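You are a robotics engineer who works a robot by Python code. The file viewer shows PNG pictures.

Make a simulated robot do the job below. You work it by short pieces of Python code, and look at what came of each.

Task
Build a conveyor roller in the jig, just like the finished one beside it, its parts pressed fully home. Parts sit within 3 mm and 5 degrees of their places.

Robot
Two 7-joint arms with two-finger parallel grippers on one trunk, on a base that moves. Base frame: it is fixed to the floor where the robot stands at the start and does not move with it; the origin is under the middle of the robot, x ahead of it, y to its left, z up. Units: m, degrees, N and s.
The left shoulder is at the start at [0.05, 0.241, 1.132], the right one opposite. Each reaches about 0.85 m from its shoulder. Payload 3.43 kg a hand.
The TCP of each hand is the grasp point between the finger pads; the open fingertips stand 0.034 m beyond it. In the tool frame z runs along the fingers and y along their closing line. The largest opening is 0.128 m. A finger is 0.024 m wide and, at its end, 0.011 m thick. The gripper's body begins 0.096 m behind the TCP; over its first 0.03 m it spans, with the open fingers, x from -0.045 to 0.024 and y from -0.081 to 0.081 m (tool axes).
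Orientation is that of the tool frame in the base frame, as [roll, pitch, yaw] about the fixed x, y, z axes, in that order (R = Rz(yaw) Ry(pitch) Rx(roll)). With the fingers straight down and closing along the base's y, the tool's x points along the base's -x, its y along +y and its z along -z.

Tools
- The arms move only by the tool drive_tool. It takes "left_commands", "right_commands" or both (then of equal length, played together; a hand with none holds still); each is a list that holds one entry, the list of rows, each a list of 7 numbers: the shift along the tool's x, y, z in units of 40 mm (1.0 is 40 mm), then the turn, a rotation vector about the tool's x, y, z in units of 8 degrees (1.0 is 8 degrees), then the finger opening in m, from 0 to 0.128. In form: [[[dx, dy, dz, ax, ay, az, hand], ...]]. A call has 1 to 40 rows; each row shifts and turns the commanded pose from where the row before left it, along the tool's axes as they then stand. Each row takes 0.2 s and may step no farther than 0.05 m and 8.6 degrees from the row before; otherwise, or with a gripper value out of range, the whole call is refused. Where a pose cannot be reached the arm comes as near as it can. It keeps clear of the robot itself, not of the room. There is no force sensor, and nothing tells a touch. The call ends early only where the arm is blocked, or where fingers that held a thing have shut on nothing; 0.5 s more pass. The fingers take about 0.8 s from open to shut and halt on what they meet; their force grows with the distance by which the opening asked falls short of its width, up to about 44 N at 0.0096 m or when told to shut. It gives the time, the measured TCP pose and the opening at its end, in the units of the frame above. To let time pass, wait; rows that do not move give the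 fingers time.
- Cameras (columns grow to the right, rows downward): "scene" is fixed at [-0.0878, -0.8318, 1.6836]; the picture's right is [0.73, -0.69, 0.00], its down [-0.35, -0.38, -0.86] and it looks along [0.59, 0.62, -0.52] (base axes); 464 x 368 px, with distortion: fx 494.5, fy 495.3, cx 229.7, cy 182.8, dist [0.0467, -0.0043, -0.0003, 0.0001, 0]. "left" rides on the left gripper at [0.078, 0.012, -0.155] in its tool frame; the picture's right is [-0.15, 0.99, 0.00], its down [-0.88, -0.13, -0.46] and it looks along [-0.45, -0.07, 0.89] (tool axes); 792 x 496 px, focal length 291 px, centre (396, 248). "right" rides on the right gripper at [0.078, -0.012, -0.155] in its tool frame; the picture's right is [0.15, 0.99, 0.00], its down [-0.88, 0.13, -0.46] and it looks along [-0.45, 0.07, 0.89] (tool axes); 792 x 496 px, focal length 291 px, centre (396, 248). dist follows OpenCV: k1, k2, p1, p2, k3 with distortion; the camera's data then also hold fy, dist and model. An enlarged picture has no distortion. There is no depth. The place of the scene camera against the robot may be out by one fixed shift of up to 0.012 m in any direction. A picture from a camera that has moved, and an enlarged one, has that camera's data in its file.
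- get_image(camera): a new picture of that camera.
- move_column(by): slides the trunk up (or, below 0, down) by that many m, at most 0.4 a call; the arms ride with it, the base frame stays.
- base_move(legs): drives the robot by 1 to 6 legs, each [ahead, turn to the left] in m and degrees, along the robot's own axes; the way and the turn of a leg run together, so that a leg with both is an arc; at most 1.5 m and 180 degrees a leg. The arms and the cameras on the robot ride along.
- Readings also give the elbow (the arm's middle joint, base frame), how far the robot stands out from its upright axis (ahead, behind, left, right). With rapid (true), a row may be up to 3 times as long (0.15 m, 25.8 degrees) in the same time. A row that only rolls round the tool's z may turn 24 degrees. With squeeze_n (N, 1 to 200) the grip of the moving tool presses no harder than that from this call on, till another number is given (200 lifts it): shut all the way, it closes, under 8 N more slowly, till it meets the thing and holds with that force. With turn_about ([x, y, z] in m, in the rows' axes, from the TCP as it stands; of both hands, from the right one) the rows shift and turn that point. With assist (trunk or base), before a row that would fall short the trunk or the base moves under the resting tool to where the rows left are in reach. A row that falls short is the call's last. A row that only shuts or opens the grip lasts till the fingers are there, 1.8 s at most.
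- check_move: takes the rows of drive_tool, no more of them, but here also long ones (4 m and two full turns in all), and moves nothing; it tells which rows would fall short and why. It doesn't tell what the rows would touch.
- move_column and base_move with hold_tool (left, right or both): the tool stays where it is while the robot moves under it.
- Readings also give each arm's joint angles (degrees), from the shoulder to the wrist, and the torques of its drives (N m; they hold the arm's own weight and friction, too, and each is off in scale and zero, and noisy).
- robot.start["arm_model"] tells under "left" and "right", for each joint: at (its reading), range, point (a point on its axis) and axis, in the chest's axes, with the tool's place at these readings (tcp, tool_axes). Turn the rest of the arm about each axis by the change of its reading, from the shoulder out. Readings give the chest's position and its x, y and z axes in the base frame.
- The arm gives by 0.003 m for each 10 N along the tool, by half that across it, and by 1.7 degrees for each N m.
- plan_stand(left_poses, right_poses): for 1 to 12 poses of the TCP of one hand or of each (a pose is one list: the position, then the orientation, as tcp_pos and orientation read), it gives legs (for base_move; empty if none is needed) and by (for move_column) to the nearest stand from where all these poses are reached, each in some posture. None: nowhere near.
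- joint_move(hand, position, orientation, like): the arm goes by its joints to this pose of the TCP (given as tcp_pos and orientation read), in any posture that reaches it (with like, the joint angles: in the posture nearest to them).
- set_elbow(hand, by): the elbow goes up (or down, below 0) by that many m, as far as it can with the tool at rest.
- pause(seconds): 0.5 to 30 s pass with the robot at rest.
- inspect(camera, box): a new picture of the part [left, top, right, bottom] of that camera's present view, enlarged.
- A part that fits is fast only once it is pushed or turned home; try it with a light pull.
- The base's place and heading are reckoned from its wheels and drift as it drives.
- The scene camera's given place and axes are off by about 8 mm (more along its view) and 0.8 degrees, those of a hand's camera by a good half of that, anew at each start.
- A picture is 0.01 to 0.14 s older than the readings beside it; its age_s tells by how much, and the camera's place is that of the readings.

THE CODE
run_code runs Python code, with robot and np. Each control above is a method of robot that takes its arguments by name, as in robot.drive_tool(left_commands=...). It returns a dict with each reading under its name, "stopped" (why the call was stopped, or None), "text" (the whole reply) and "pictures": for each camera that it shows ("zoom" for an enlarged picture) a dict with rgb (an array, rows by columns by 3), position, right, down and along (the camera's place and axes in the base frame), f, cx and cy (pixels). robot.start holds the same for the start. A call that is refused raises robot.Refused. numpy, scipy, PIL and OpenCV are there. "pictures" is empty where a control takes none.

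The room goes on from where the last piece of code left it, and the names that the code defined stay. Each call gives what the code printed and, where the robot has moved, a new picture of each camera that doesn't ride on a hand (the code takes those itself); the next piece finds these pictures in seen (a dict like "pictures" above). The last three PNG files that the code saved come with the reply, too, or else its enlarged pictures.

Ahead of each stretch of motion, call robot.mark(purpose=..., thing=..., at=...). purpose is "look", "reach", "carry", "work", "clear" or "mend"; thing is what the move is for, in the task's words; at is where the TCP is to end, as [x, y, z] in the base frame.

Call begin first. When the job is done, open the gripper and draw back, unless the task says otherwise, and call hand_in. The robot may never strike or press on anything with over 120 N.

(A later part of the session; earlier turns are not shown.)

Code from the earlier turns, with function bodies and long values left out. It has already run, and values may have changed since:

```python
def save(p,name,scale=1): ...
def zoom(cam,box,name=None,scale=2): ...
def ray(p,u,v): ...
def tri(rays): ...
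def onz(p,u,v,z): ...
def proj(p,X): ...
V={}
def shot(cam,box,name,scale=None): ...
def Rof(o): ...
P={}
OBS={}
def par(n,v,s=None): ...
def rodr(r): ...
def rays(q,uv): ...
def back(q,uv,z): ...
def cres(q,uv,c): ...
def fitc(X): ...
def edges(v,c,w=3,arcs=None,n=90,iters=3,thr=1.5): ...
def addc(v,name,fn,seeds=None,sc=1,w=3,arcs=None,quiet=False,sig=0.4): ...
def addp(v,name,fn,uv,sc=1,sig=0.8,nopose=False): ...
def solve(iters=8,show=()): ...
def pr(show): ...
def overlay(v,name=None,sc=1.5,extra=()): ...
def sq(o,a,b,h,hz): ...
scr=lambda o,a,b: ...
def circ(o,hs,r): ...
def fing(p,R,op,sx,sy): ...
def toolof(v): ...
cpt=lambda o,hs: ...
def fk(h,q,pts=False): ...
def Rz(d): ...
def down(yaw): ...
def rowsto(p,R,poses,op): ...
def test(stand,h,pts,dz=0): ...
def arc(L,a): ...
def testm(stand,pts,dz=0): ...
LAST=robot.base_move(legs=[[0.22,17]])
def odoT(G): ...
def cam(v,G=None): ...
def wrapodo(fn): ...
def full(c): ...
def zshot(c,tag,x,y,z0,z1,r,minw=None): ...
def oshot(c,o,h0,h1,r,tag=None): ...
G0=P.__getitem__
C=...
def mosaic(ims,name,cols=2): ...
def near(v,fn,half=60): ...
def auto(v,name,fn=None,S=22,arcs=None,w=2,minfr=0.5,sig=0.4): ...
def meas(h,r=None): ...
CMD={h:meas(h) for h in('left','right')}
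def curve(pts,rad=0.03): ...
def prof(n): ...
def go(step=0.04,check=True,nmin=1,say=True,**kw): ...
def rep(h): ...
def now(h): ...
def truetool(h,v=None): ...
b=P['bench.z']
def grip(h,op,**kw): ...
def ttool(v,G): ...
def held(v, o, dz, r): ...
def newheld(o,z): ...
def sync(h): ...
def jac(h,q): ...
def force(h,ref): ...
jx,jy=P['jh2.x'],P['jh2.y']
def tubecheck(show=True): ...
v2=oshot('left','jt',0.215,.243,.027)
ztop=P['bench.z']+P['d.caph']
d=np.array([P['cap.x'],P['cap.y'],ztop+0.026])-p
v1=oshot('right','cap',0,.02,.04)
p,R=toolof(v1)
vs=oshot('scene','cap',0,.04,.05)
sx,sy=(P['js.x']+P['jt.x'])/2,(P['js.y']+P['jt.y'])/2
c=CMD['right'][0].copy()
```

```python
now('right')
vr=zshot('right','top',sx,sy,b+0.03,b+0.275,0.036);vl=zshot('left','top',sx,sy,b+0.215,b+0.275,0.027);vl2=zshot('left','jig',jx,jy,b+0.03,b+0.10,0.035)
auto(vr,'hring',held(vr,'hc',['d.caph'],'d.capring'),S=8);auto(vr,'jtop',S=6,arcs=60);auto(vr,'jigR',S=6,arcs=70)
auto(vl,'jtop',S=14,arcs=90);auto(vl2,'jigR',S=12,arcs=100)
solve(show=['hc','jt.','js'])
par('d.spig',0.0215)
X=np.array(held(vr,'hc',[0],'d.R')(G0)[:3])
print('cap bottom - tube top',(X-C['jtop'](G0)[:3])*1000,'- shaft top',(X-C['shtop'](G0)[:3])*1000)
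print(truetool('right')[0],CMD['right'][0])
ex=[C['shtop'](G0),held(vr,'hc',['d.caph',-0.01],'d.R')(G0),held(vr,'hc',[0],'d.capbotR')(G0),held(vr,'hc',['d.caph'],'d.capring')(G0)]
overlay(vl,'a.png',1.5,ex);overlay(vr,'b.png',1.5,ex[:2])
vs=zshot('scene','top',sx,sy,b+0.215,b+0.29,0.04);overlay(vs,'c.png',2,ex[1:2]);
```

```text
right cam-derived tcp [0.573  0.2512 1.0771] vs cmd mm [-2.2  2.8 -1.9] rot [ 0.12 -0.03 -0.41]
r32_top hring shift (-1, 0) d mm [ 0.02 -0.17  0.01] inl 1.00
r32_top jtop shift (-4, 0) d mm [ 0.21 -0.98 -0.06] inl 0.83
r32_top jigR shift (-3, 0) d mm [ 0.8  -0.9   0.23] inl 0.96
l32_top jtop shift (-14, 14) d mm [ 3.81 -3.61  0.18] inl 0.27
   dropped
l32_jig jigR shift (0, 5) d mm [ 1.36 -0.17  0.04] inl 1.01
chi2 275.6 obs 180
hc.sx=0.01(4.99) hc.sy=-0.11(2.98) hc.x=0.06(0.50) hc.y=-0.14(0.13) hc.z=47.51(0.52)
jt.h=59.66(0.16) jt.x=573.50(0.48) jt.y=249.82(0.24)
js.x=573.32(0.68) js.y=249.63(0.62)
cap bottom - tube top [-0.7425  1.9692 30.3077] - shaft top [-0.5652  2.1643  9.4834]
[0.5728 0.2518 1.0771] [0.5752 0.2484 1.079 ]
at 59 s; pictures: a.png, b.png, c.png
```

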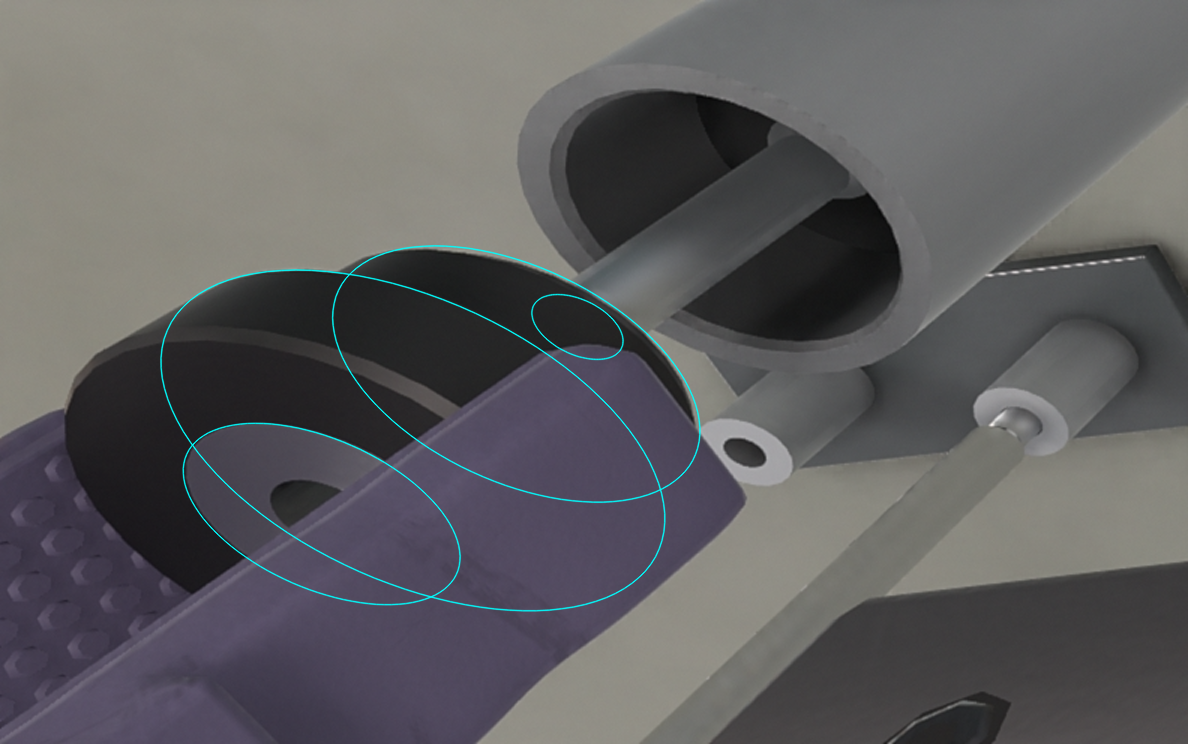

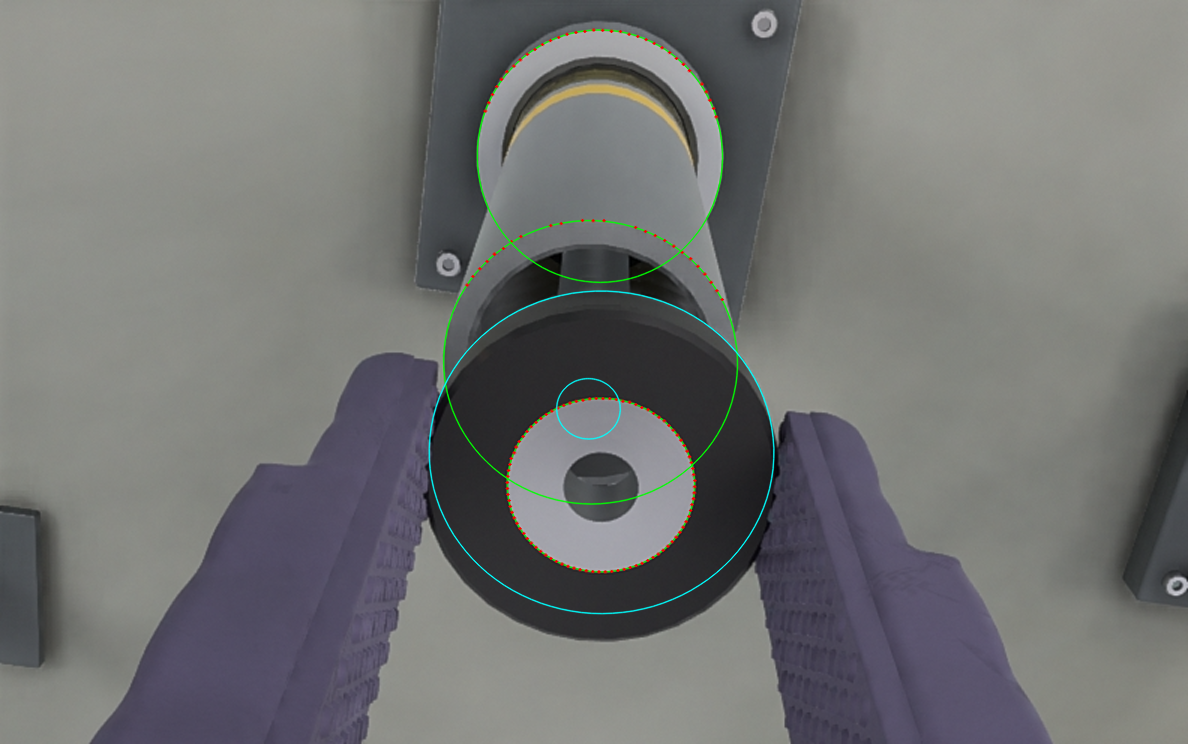

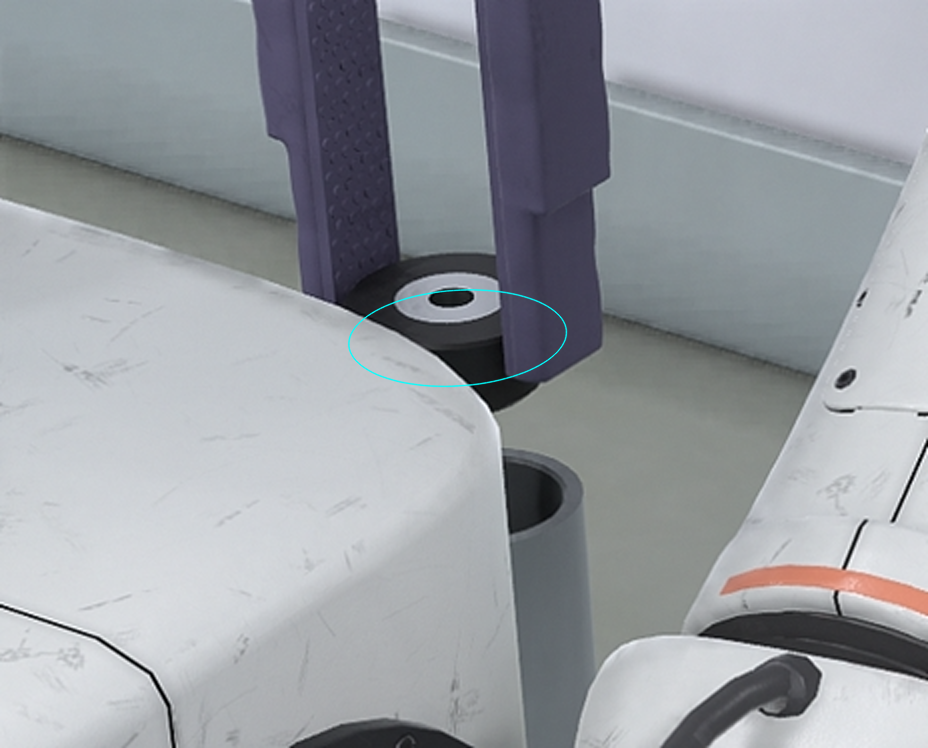

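```python
REF=LAST
c=CMD['right'][0]+[0.0004,-0.0013,0]
go(right=dict(pts=[c+[0,0,-0.005],c+[0,0,-0.016]],rad=0.002),step=0.005);force('right',REF)
now('right')
vr=zshot('right','top',sx,sy,b+0.03,b+0.26,0.036);vl=zshot('left','top',sx,sy,b+0.215,b+0.26,0.027)
auto(vr,'hring',held(vr,'hc',['d.caph'],'d.capring'),S=8);auto(vr,'jtop',S=5,arcs=50);auto(vr,'jigR',S=6,arcs=70)
solve(show=['hc','jt.'])
X=np.array(held(vr,'hc',[0],'d.R')(G0)[:3])
print('cap bottom - tube top',(X-C['jtop'](G0)[:3])*1000,'- shaft top',(X-C['shtop'](G0)[:3])*1000)
ex=[C['shtop'](G0),C['jtop'](G0),held(vr,'hc',['d.caph'],'d.capring')(G0)]
overlay(vl,'a.png',1.2,ex);overlay(vr,'b.png',1.5,ex[:1]);
```

```text
right t 59.9 tcp [0.5723 0.2486 1.0603] err mm [-3.3  1.5 -2.7] rot [ 0.15 -0.16 -0.4 ] op 0.0478 
   q [116.6, -5.2, -92.4, 71.7, 116.5, -93.6, 77.8] tq [13.13, 3.73, 5.58, -2.49, -0.06, 0.04, 0.04] chest [0.2113, 0.0325, 1.1319]
   force by hand (robot axes) N [-0.3 -0.  -0.1]
right cam-derived tcp [0.5736 0.2494 1.0615] vs cmd mm [-2.1  2.3 -1.5] rot [ 0.02 -0.07 -0.36]
r33_top hring shift (0, 0) d mm [0.03 0.01 0.  ] inl 1.00
r33_top jtop shift (4, 3) d mm [ 0.15  0.97 -0.09] inl 1.01
r33_top jigR shift (0, 2) d mm [0.65 0.44 0.14] inl 0.96
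chi2 282.1 obs 183
hc.sx=0.01(4.99) hc.sy=-0.11(2.98) hc.x=0.06(0.50) hc.y=-0.15(0.13) hc.z=47.50(0.51)
jt.h=59.76(0.15) jt.x=573.45(0.47) jt.y=250.10(0.22)
cap bottom - tube top [-0.0507 -1.5186 14.3831] - shaft top [ 0.0257 -1.2218 -6.3288]
at 60 s; pictures: scene, a.png, b.png
```

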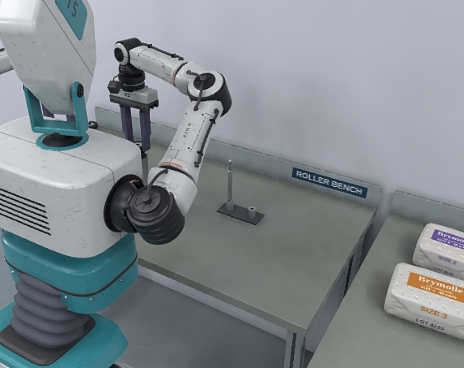

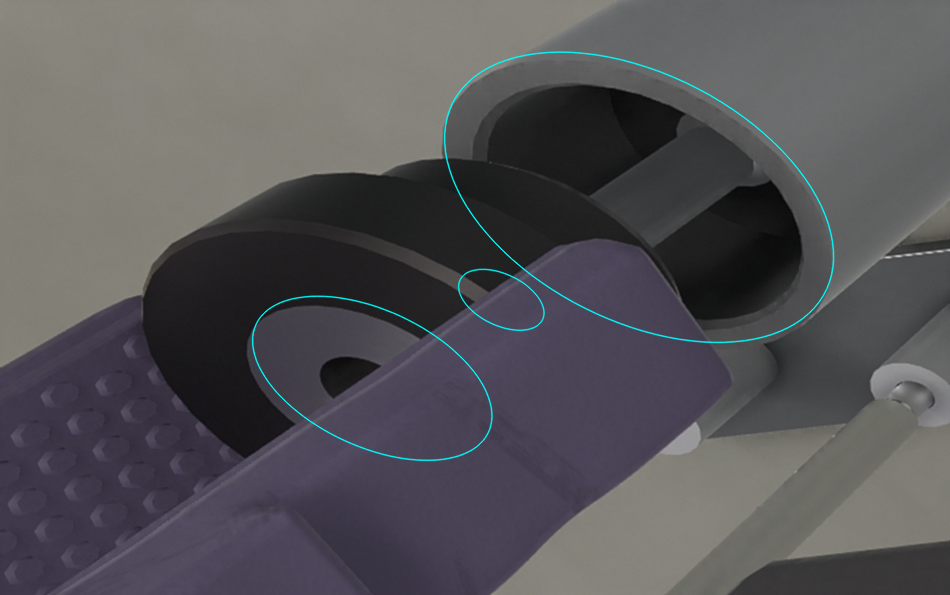

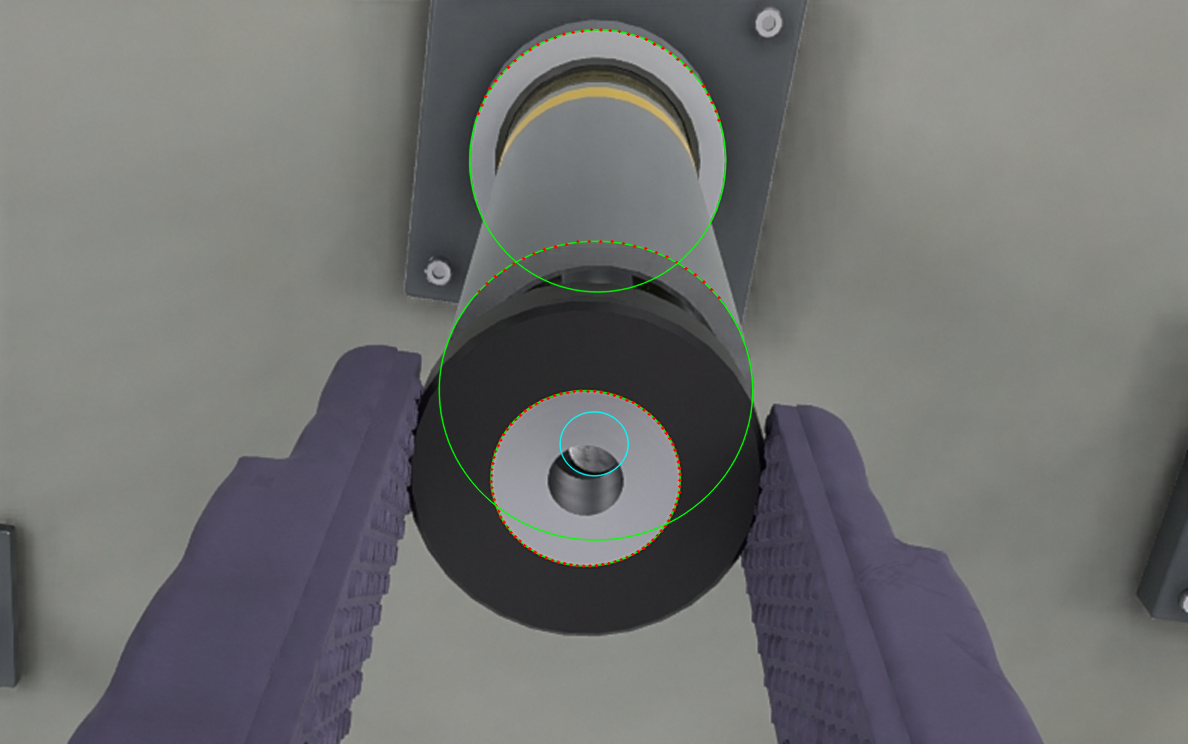

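```python
c=CMD['right'][0]+[0.0,0.0006,0]
go(right=dict(pts=[c+[0,0,-0.003],c+[0,0,-0.012]],rad=0.002),step=0.005);force('right',REF)
if meas('right')[0][2]-CMD['right'][0][2]<0.0003:
    go(right=dict(pts=[c+[0,0,-0.0265]]),step=0.005);force('right',REF)
def capcheck():
    now('right')
    vr=zshot('right','top',sx,sy,b+0.03,b+0.25,0.036);vl=zshot('left','top',sx,sy,b+0.205,b+0.245,0.027)
    auto(vr,'hring',held(vr,'hc',['d.caph'],'d.capring'),S=12,arcs=130);OBS.pop((vr,'hring'),None)
    vl2=zshot('left','jig',jx,jy,b+0.03,b+0.10,0.035)
    vs=zshot('scene','top',sx,sy,b+0.19,b+0.26,0.03)
    mosaic([overlay(v,sc=0.85) for v in (vr,vl,vl2)],'a.png');overlay(vs,'b.png',2)
    return vr,vl,vl2,vs
vv=capcheck()
```

```text
right t 61.1 tcp [0.5743 0.2474 1.0505] err mm [-1.3 -0.3 -0.5] rot [ 0.15 -0.16 -0.4 ] op 0.0478 
   q [115.5, -5.0, -93.0, 72.8, 115.7, -92.5, 78.2] tq [13.03, 2.7, 5.46, -3.01, -0.05, -0.03, -0.03] chest [0.2112, 0.0326, 1.1319]
   force by hand (robot axes) N [-0.3  0.  -0.4]
right t 62.2 tcp [0.5746 0.247  1.0369] err mm [-1.  -0.7  0.4] rot [ 0.25 -0.13 -0.4 ] op 0.0478 
   q [114.3, -4.7, -93.6, 74.2, 114.6, -91.1, 78.9] tq [12.24, 3.67, 5.28, -2.06, -0.17, -0.17, 0.04] chest [0.2111, 0.0326, 1.1319]
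   force by hand (robot axes) N [-0.3 -0.8 -1.6]
right cam-derived tcp [0.5736 0.249  1.0361] vs cmd mm [-2.1  1.3 -0.4] rot [ 0.27 -0.02 -0.4 ]
r35_top hring shift (0, 0) d mm [ 0.02 -0.    0.01] inl 1.00
at 62 s; pictures: scene, a.png, b.png
```

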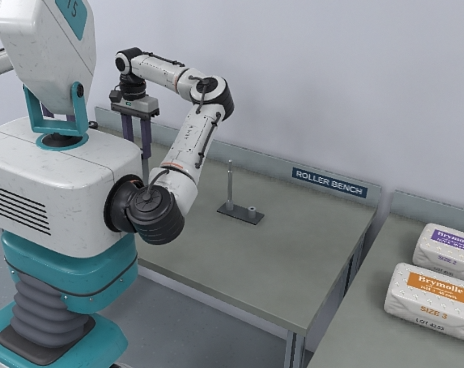

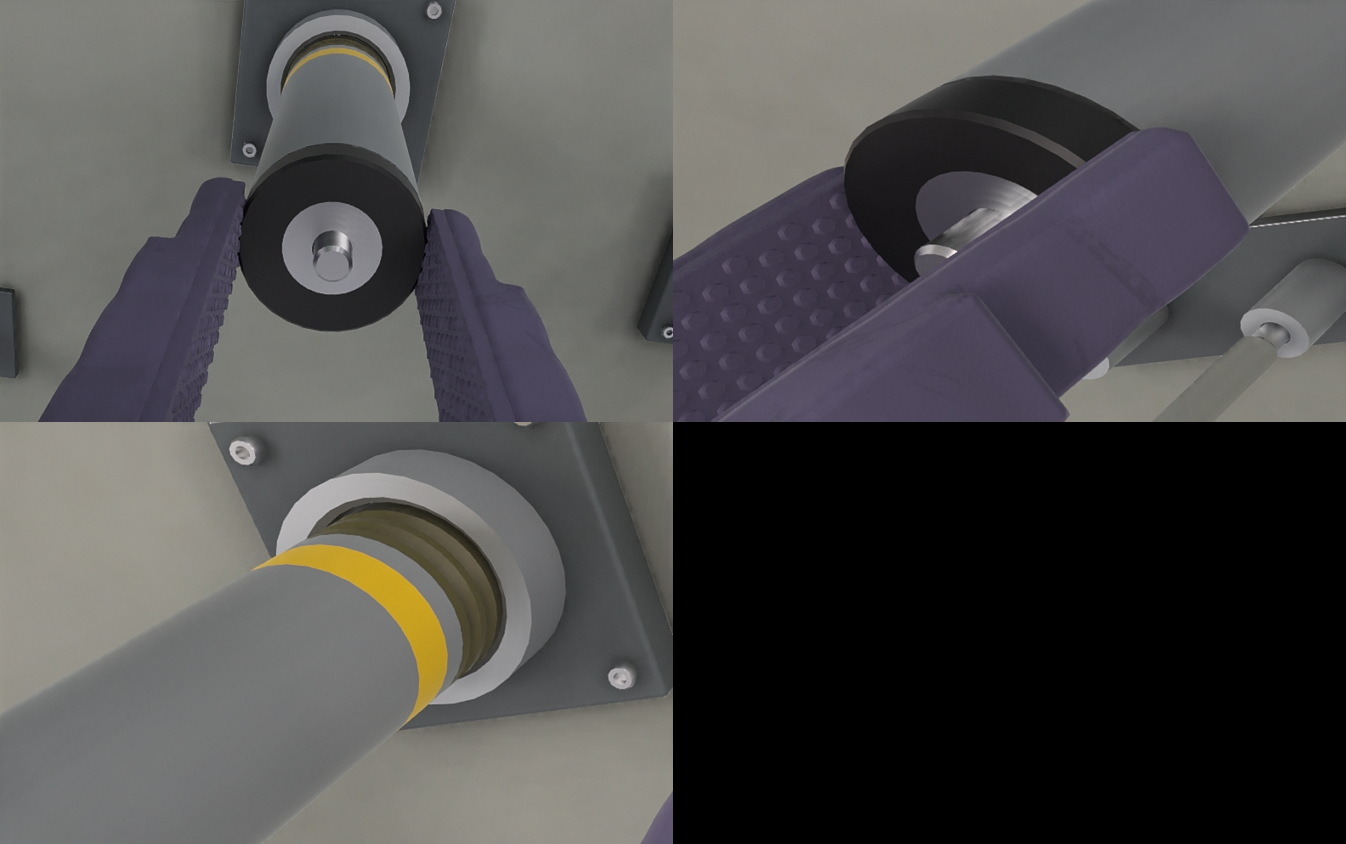

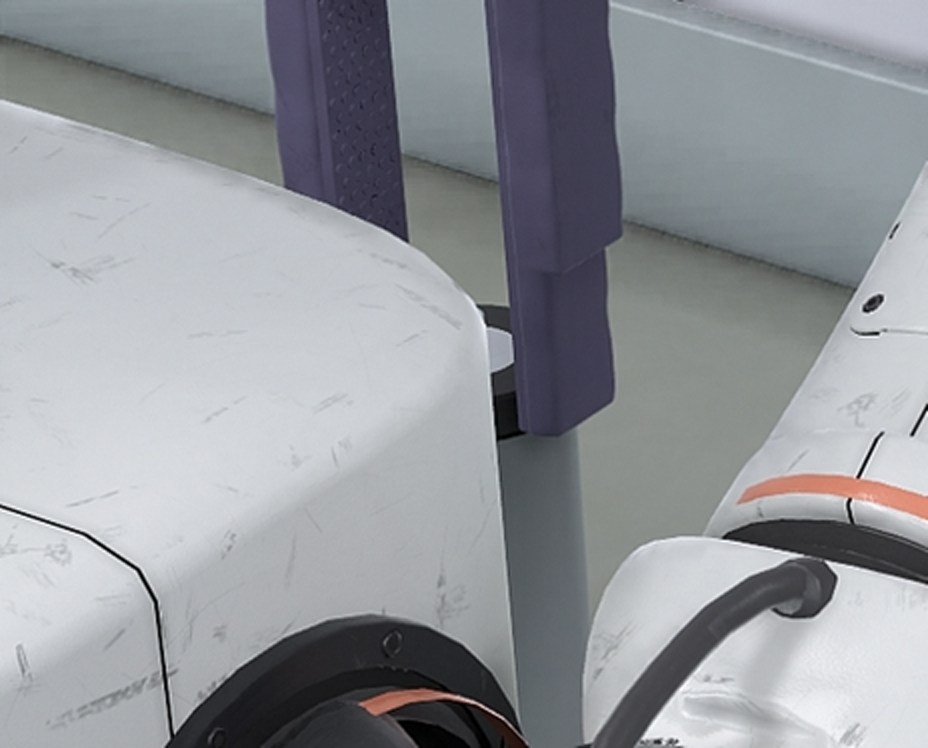

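```python
robot.mark(purpose='work',thing='press the bearing cap home',at=[sx,sy,1.0355])
c=CMD['right'][0].copy();cC=c.copy()
go(right=dict(pts=[c+[-0.0005,0.0005,-0.012]]),step=0.004);force('right',REF)
vv=capcheck()
```

```text
right t 63.3 tcp [0.5727 0.2489 1.0346] err mm [-2.4  0.7 10.1] rot [ 0.31 -0.32 -0.5 ] op 0.0476 
   q [114.8, -5.0, -94.7, 74.1, 115.3, -90.2, 78.7] tq [4.13, -0.4, -0.69, 0.2, -0.23, 0.03, 0.07] chest [0.2114, 0.0331, 1.1326]
   force by hand (robot axes) N [  0.3   0.3 -24.1]
right cam-derived tcp [0.5729 0.2506 1.0358] vs cmd mm [-2.2  2.4 11.3] rot [ 0.43 -0.39 -0.47]
r36_top hring shift (0, 0) d mm [0.03 0.01 0.01] inl 1.00
at 63 s; pictures: scene, a.png, b.png
```

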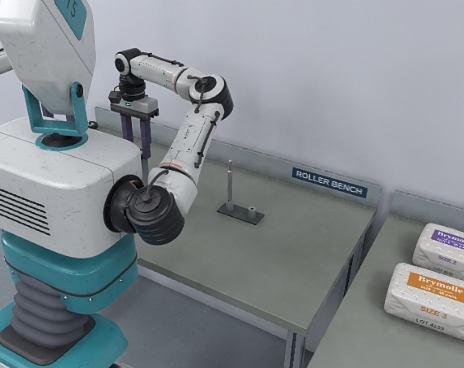

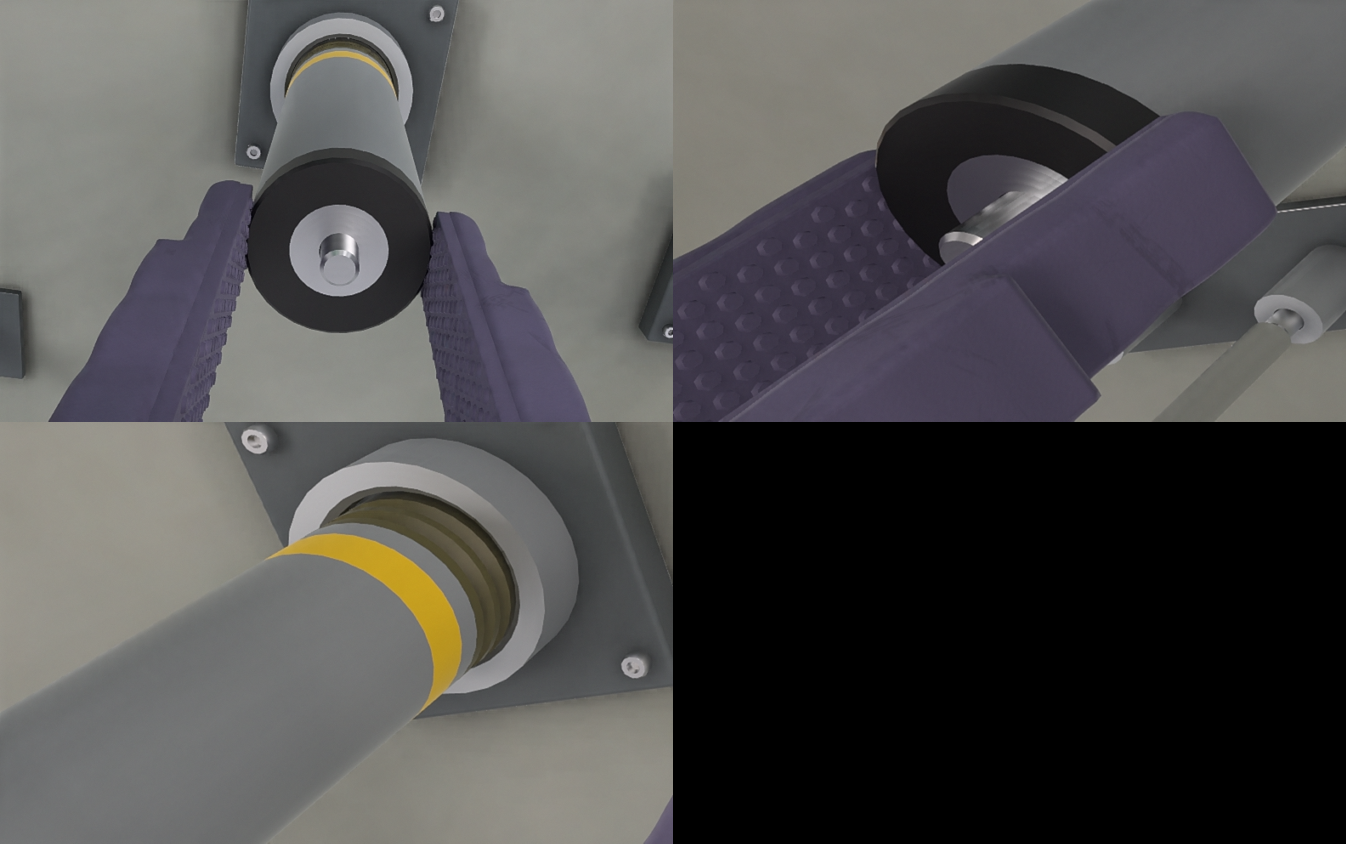

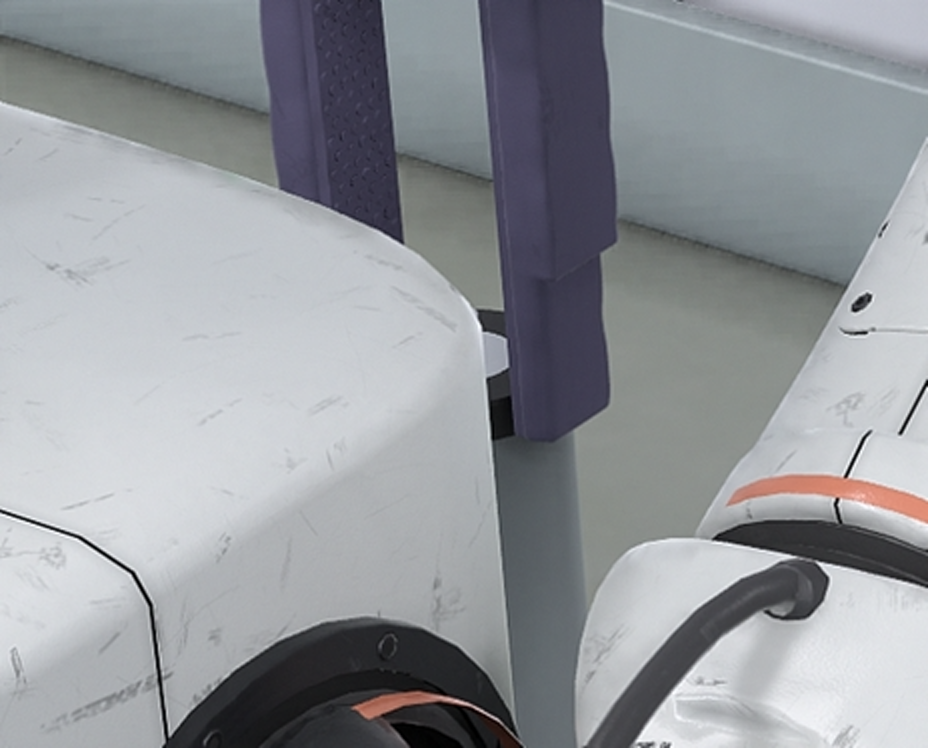

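```python
vv0=vv
robot.mark(purpose='work',thing='light pull to check the bearing cap fit',at=[sx,sy,1.038])
c=CMD['right'][0].copy()
go(right=dict(pts=[[c[0],c[1],1.0395]]),step=0.006);force('right',REF)
vv=capcheck()
mosaic([overlay(v,sc=0.85) for v in (vv0[1],vv[1],vv0[2],vv[2])],'c.png')
```

```text
right t 64.5 tcp [0.5724 0.2497 1.0402] err mm [-2.7  1.5  0.7] rot [ 0.18 -0.26 -0.5 ] op 0.0476 
   q [115.1, -5.1, -94.2, 73.8, 115.5, -90.9, 78.7] tq [14.55, 2.78, 6.12, -2.89, 0.06, -0.08, 0.01] chest [0.211, 0.0337, 1.1321]
   force by hand (robot axes) N [-0.9 -0.1  2.4]
right cam-derived tcp [0.573  0.2498 1.0395] vs cmd mm [-2.1  1.6  0. ] rot [ 0.25 -0.31 -0.38]
r37_top hring shift (0, 0) d mm [0.02 0.01 0.01] inl 1.00
at 64 s; pictures: scene, a.png, b.png, c.png
```

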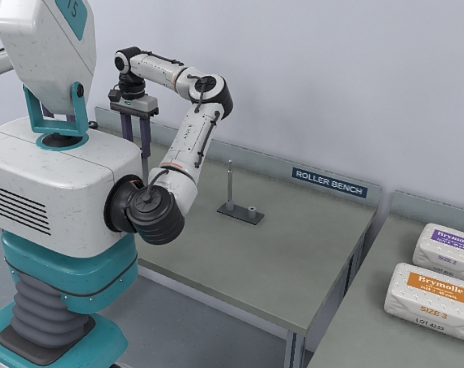

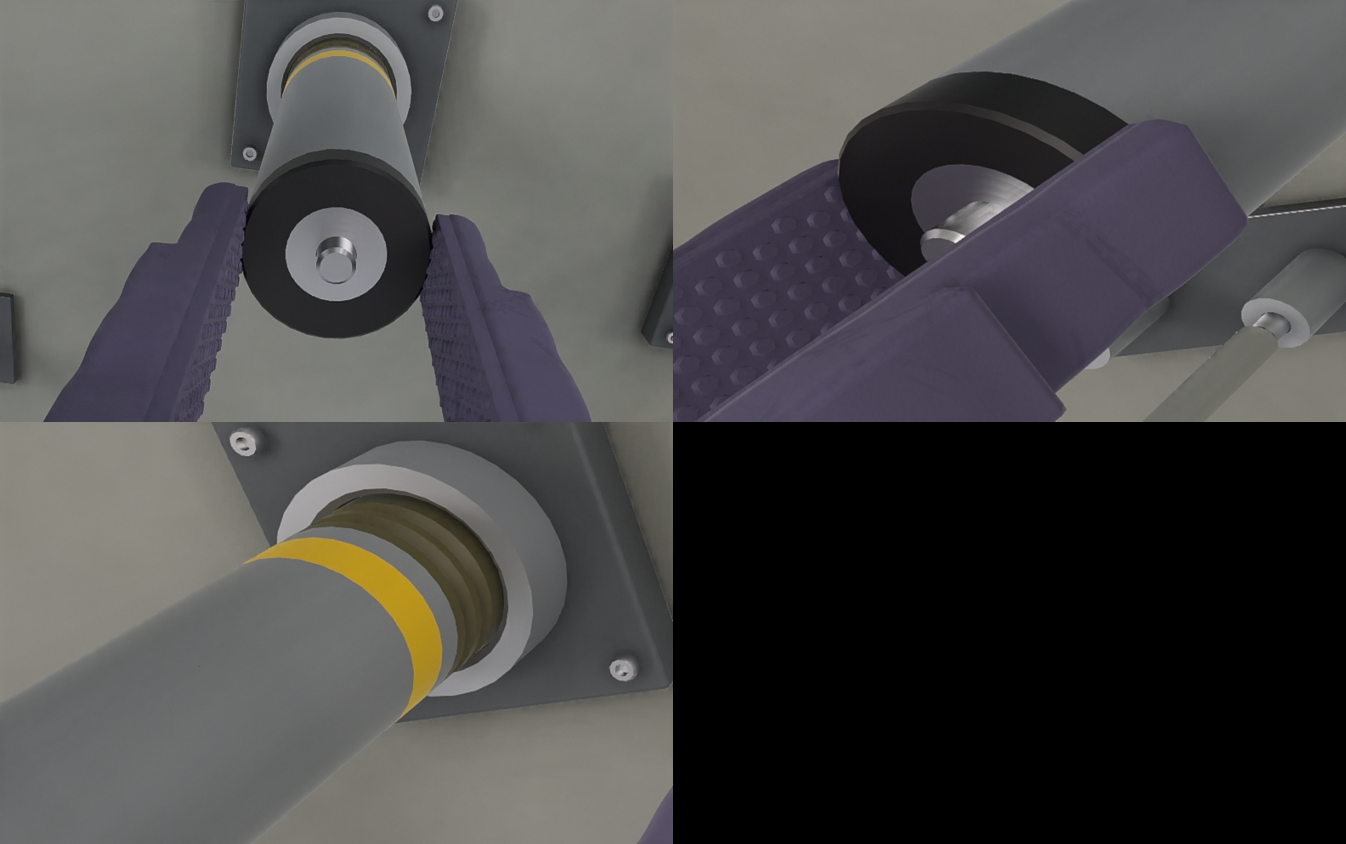

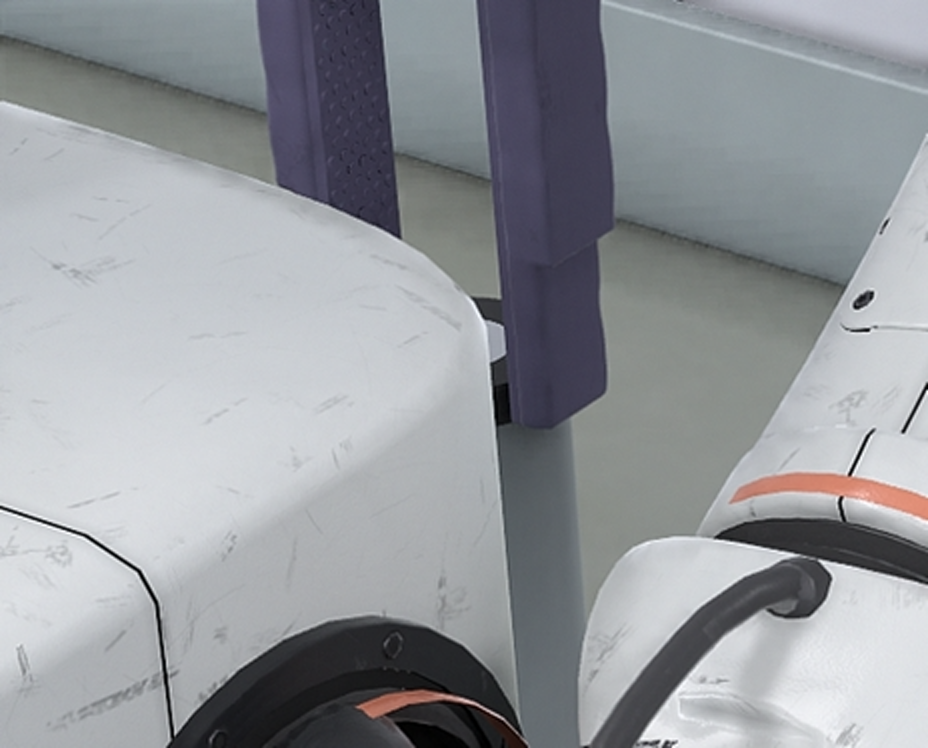

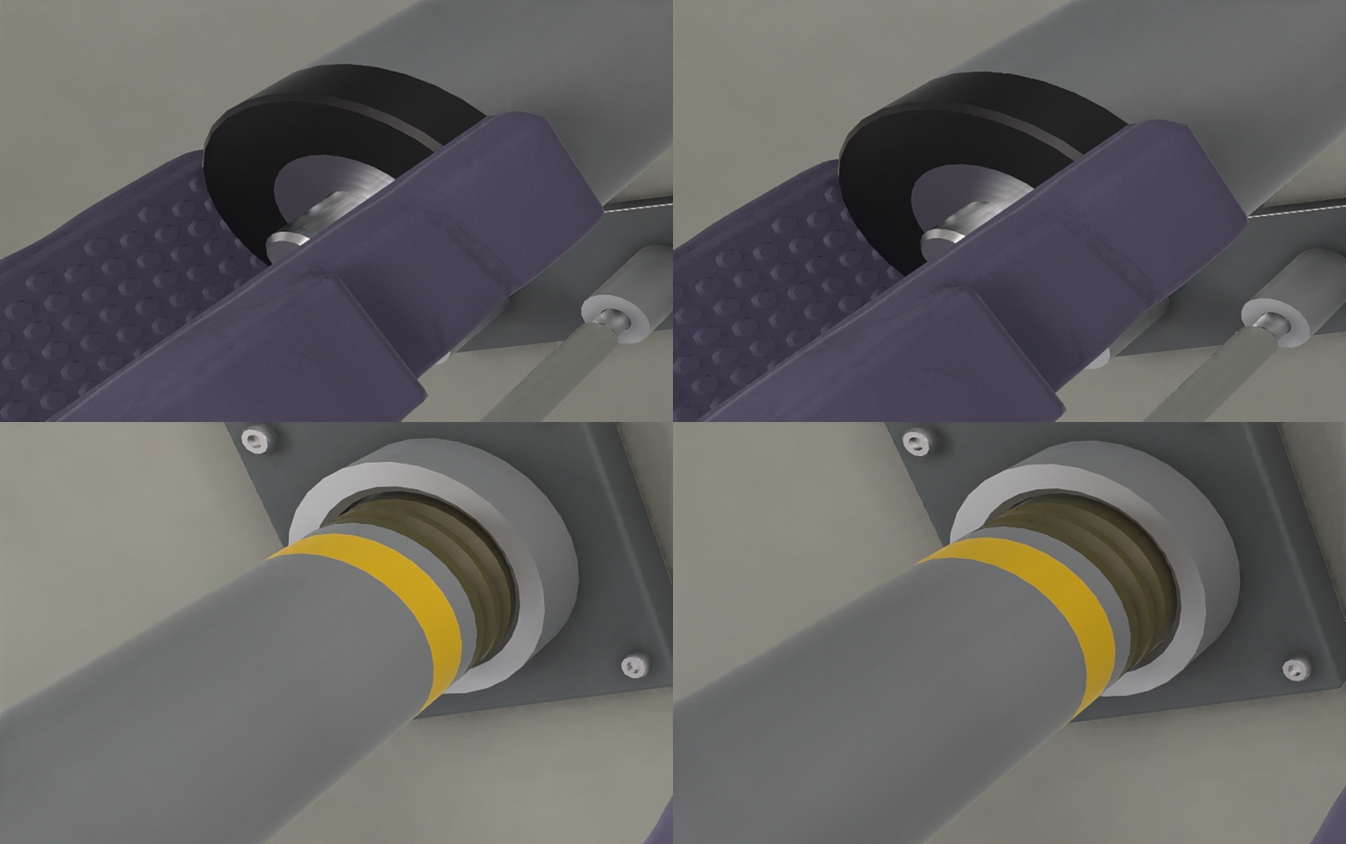

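```python
robot.mark(purpose='work',thing='seat the finished roller in the jig',at=[sx,sy,1.0355])
c=CMD['right'][0].copy()
go(right=dict(pts=[[c[0],c[1],1.032]]),step=0.005);force('right',REF)
end=[0.56,0.06,1.13]
robot.mark(purpose='clear',thing='finished conveyor roller',at=end)
go(right=dict(pts=[[c[0],c[1],1.035]],op=0.08),nmin=2)
go(right=dict(pts=[[c[0],c[1],1.125],end],rad=0.05),step=0.035)
```

```text
right t 65.1 tcp [0.5709 0.2494 1.0349] err mm [-4.2  1.2  2.9] rot [ 0.24 -0.45 -0.5 ] op 0.0476 
   q [114.7, -5.1, -94.3, 74.2, 115.1, -90.5, 79.0] tq [10.91, 1.77, 3.72, -1.87, 0.08, 0.04, 0.03] chest [0.2105, 0.0332, 1.1325]
   force by hand (robot axes) N [-0.7  0.3 -6.8]
right t 66.0 tcp [0.5712 0.2497 1.0349] err mm [-3.9  1.5 -0.1] rot [ 0.16 -0.16 -0.1 ] op 0.0795 
   q [114.6, -5.1, -94.2, 74.0, 115.1, -90.7, 78.6] tq [13.72, 2.64, 5.63, -2.49, -0.05, -0.06, 0.01] chest [0.2109, 0.0337, 1.1322]
right t 68.6 tcp [0.5599 0.0594 1.1307] err mm [-0.1 -0.6  0.7] rot [ 0.19 -0.26 -0.1 ] op 0.0795 
   q [125.0, 27.7, -85.0, 104.7, 125.7, -101.2, 82.2] tq [10.67, -0.44, 5.22, -3.69, 0.04, -0.13, 0.09] chest [0.2109, 0.0336, 1.1321]
at 69 s; pictures: scene
```

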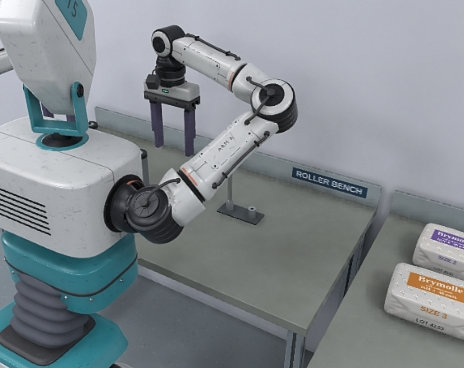

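```python
for k,v in {'ft.x':sx,'ft.y':sy,'fb.x':jx,'fb.y':jy,'fb.h':0.0596,'ft.h':0.2296,'ft.sh':0.2411,'ft.seam':0.2196}.items(): par(k,v)
a1=oshot('right','ft',0.21,.243,.027);a2=oshot('left','ft',0.21,.243,.027);a3=oshot('right','jig',0.02,.09,.04);a4=oshot('left','jig',0.02,.09,.04)
a5=oshot('right','samp',0.21,.243,.027,'samptop');a6=oshot('right','samp',0.02,.09,.04,'sampbot')
for v in (a3,a4): auto(v,'jigR',S=12,arcs=90)
auto(a5,'sring',S=12,arcs=120);auto(a6,'sjigR',S=12,arcs=90)
for v in (a1,a2): auto(v,'ring',circ('ft',['ft.h'],'d.capring'),S=18,arcs=120)
solve()
for v in (a3,a4): auto(v,'b0',circ('fb',['fb.h','d.band0'],'d.R'),S=4,arcs=55);auto(v,'b1',circ('fb',['fb.h','d.band1'],'d.R'),S=4,arcs=55)
for v in (a1,a2): auto(v,'seam',circ('ft',['ft.seam'],'d.R'),S=3,arcs=55);auto(v,'sh',circ('ft',['ft.sh',-0.001],'d.jr'),S=4)
solve(show=['ft.','fb.','jig.','d.samp'])
mosaic([overlay(v,sc=0.8) for v in (a1,a5,a3,a6,a2,a4)],'a.png');save(V[full('right')],'b.png',1.5)
```

```text
r40_jig jigR shift (-3, 6) d mm [1.91 0.17 0.07] inl 0.96
l40_jig jigR shift (0, -3) d mm [-0.81  0.04 -0.03] inl 1.00
r40_samptop sring shift (-5, 8) d mm [2.15 1.01 0.03] inl 1.00
r40_sampbot sjigR shift (-4, 6) d mm [2.17 0.48 0.08] inl 0.96
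r40_ft ring shift (-1, 5) d mm [1.03 0.59 0.03] inl 1.00
l40_ft ring shift (1, -11) d mm [-2.07  0.66 -0.05] inl 1.00
chi2 291.7 obs 189
r40_jig b0 shift (1, 0) d mm [-0.13  0.26  0.1 ] inl 0.97
r40_jig b1 shift (1, 0) d mm [-0.15  0.21 -0.  ] inl 0.97
l40_jig b0 shift (1, 0) d mm [-0.15  0.16  0.02] inl 1.04
l40_jig b1 shift (1, 0) d mm [-0.18  0.22 -0.04] inl 1.04
r40_ft seam shift (-1, 0) d mm [-0.05 -0.12  0.01] inl 1.01
r40_ft sh shift (0, 2) d mm [ 0.32  0.19 -0.03] inl 0.80
l40_ft seam shift (1, -1) d mm [-0.19  0.27 -0.02] inl 1.04
l40_ft sh shift (1, 2) d mm [0.38 0.   0.03] inl 0.78
chi2 374.4 obs 197
  big ('l40_ft', 'ring') 18.1 [0.5755 0.6171]
  big ('r40_ft', 'sh') 16.6 [-0.9718 -0.9566]
  big ('l40_ft', 'sh') 35.4 [-0.8771 -0.6875]
ft.h=229.53(0.20) ft.seam=219.46(0.20) ft.sh=241.37(0.20) ft.x=572.77(0.47) ft.y=250.09(0.23)
fb.h=59.64(0.15) fb.x=572.66(0.46) fb.y=250.02(0.20)
jig.x=572.49(0.46) jig.y=249.95(0.19) jig.yaw=16.73(0.15)
d.sampshaft=241.00(0.46) d.samptop=229.29(0.13) d.samptube=59.52(0.11)
at 69 s; pictures: a.png, b.png
```

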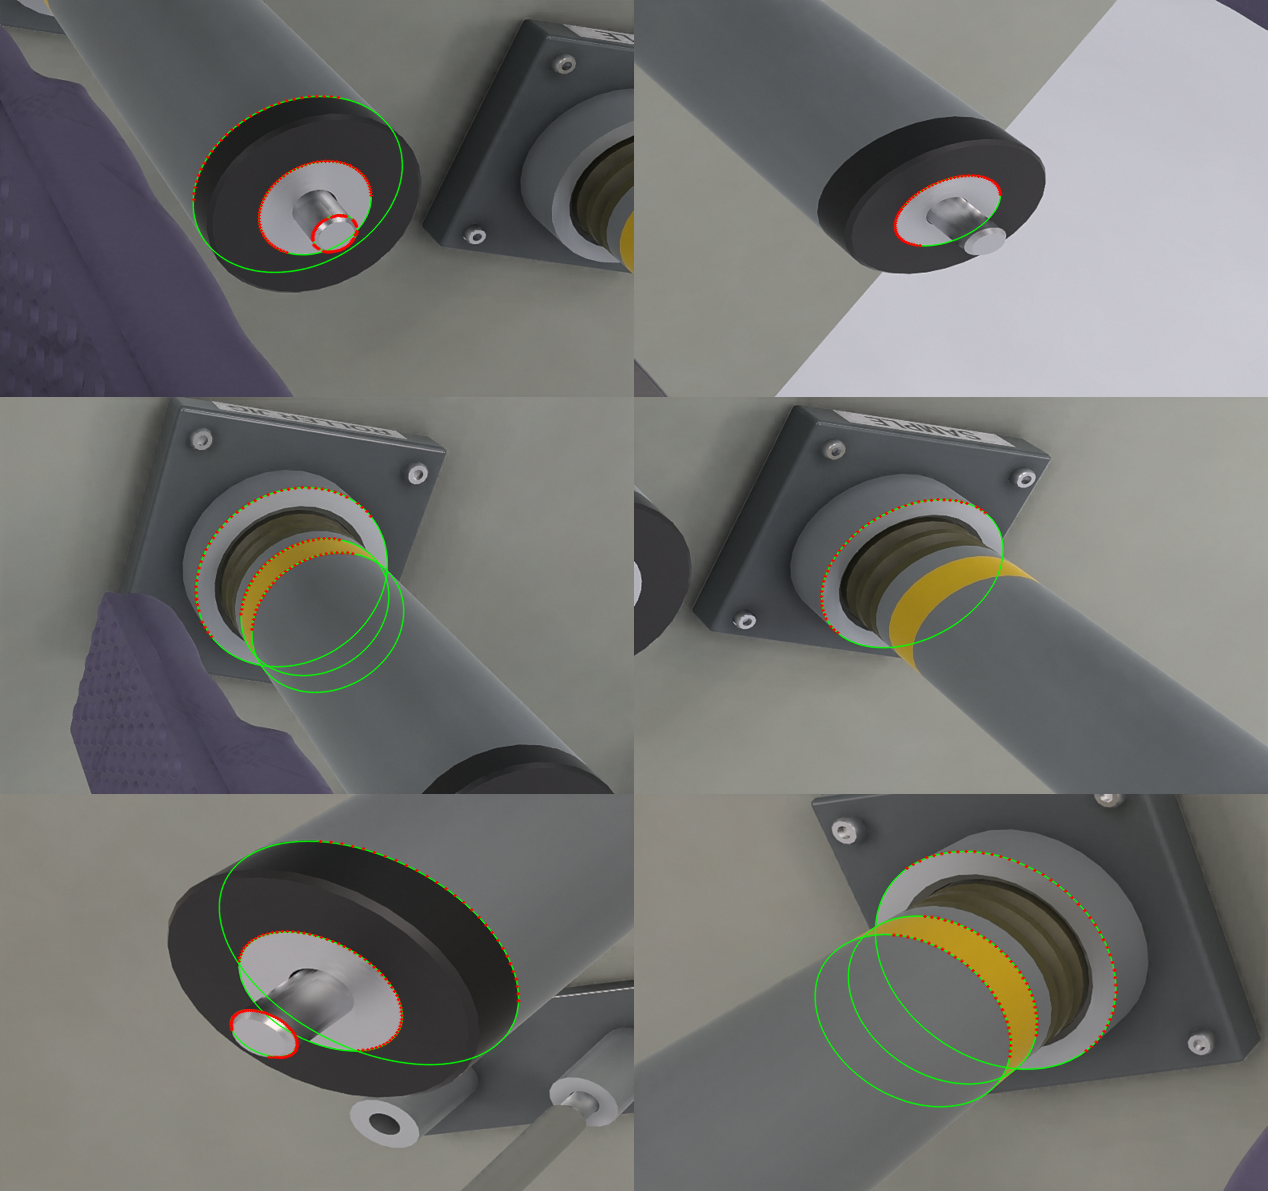

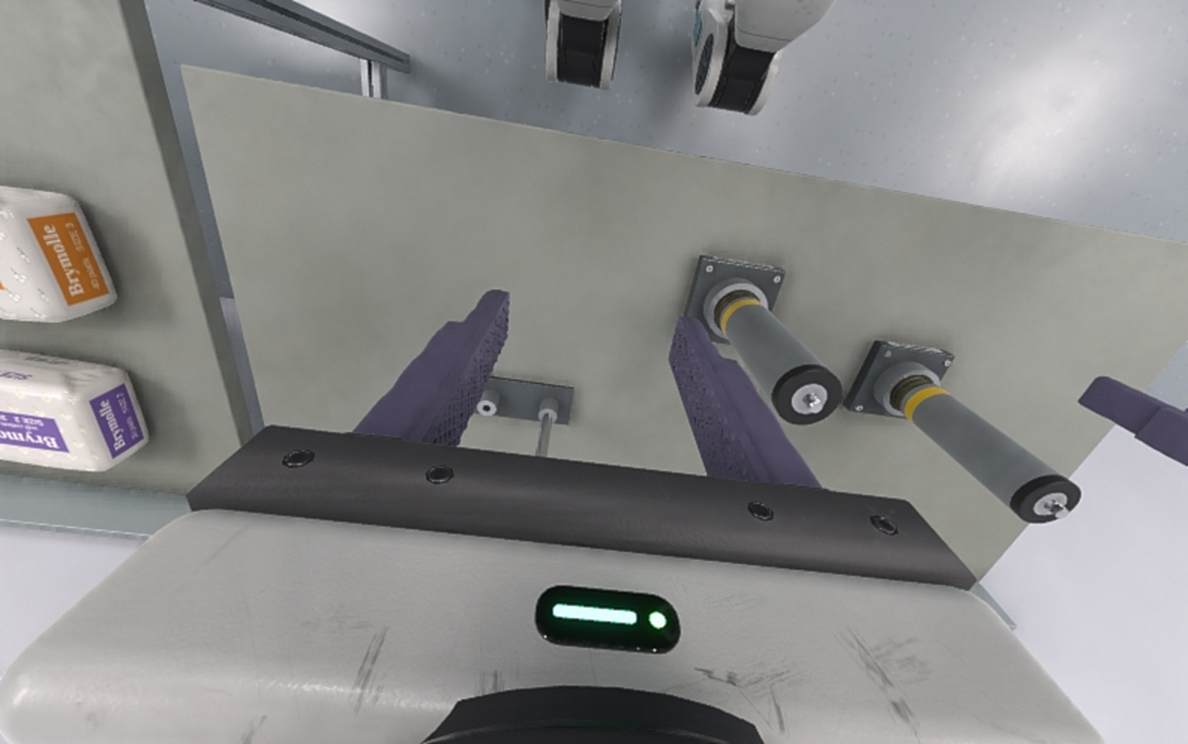

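Request:
hand_in()

```text
Handed in.
```

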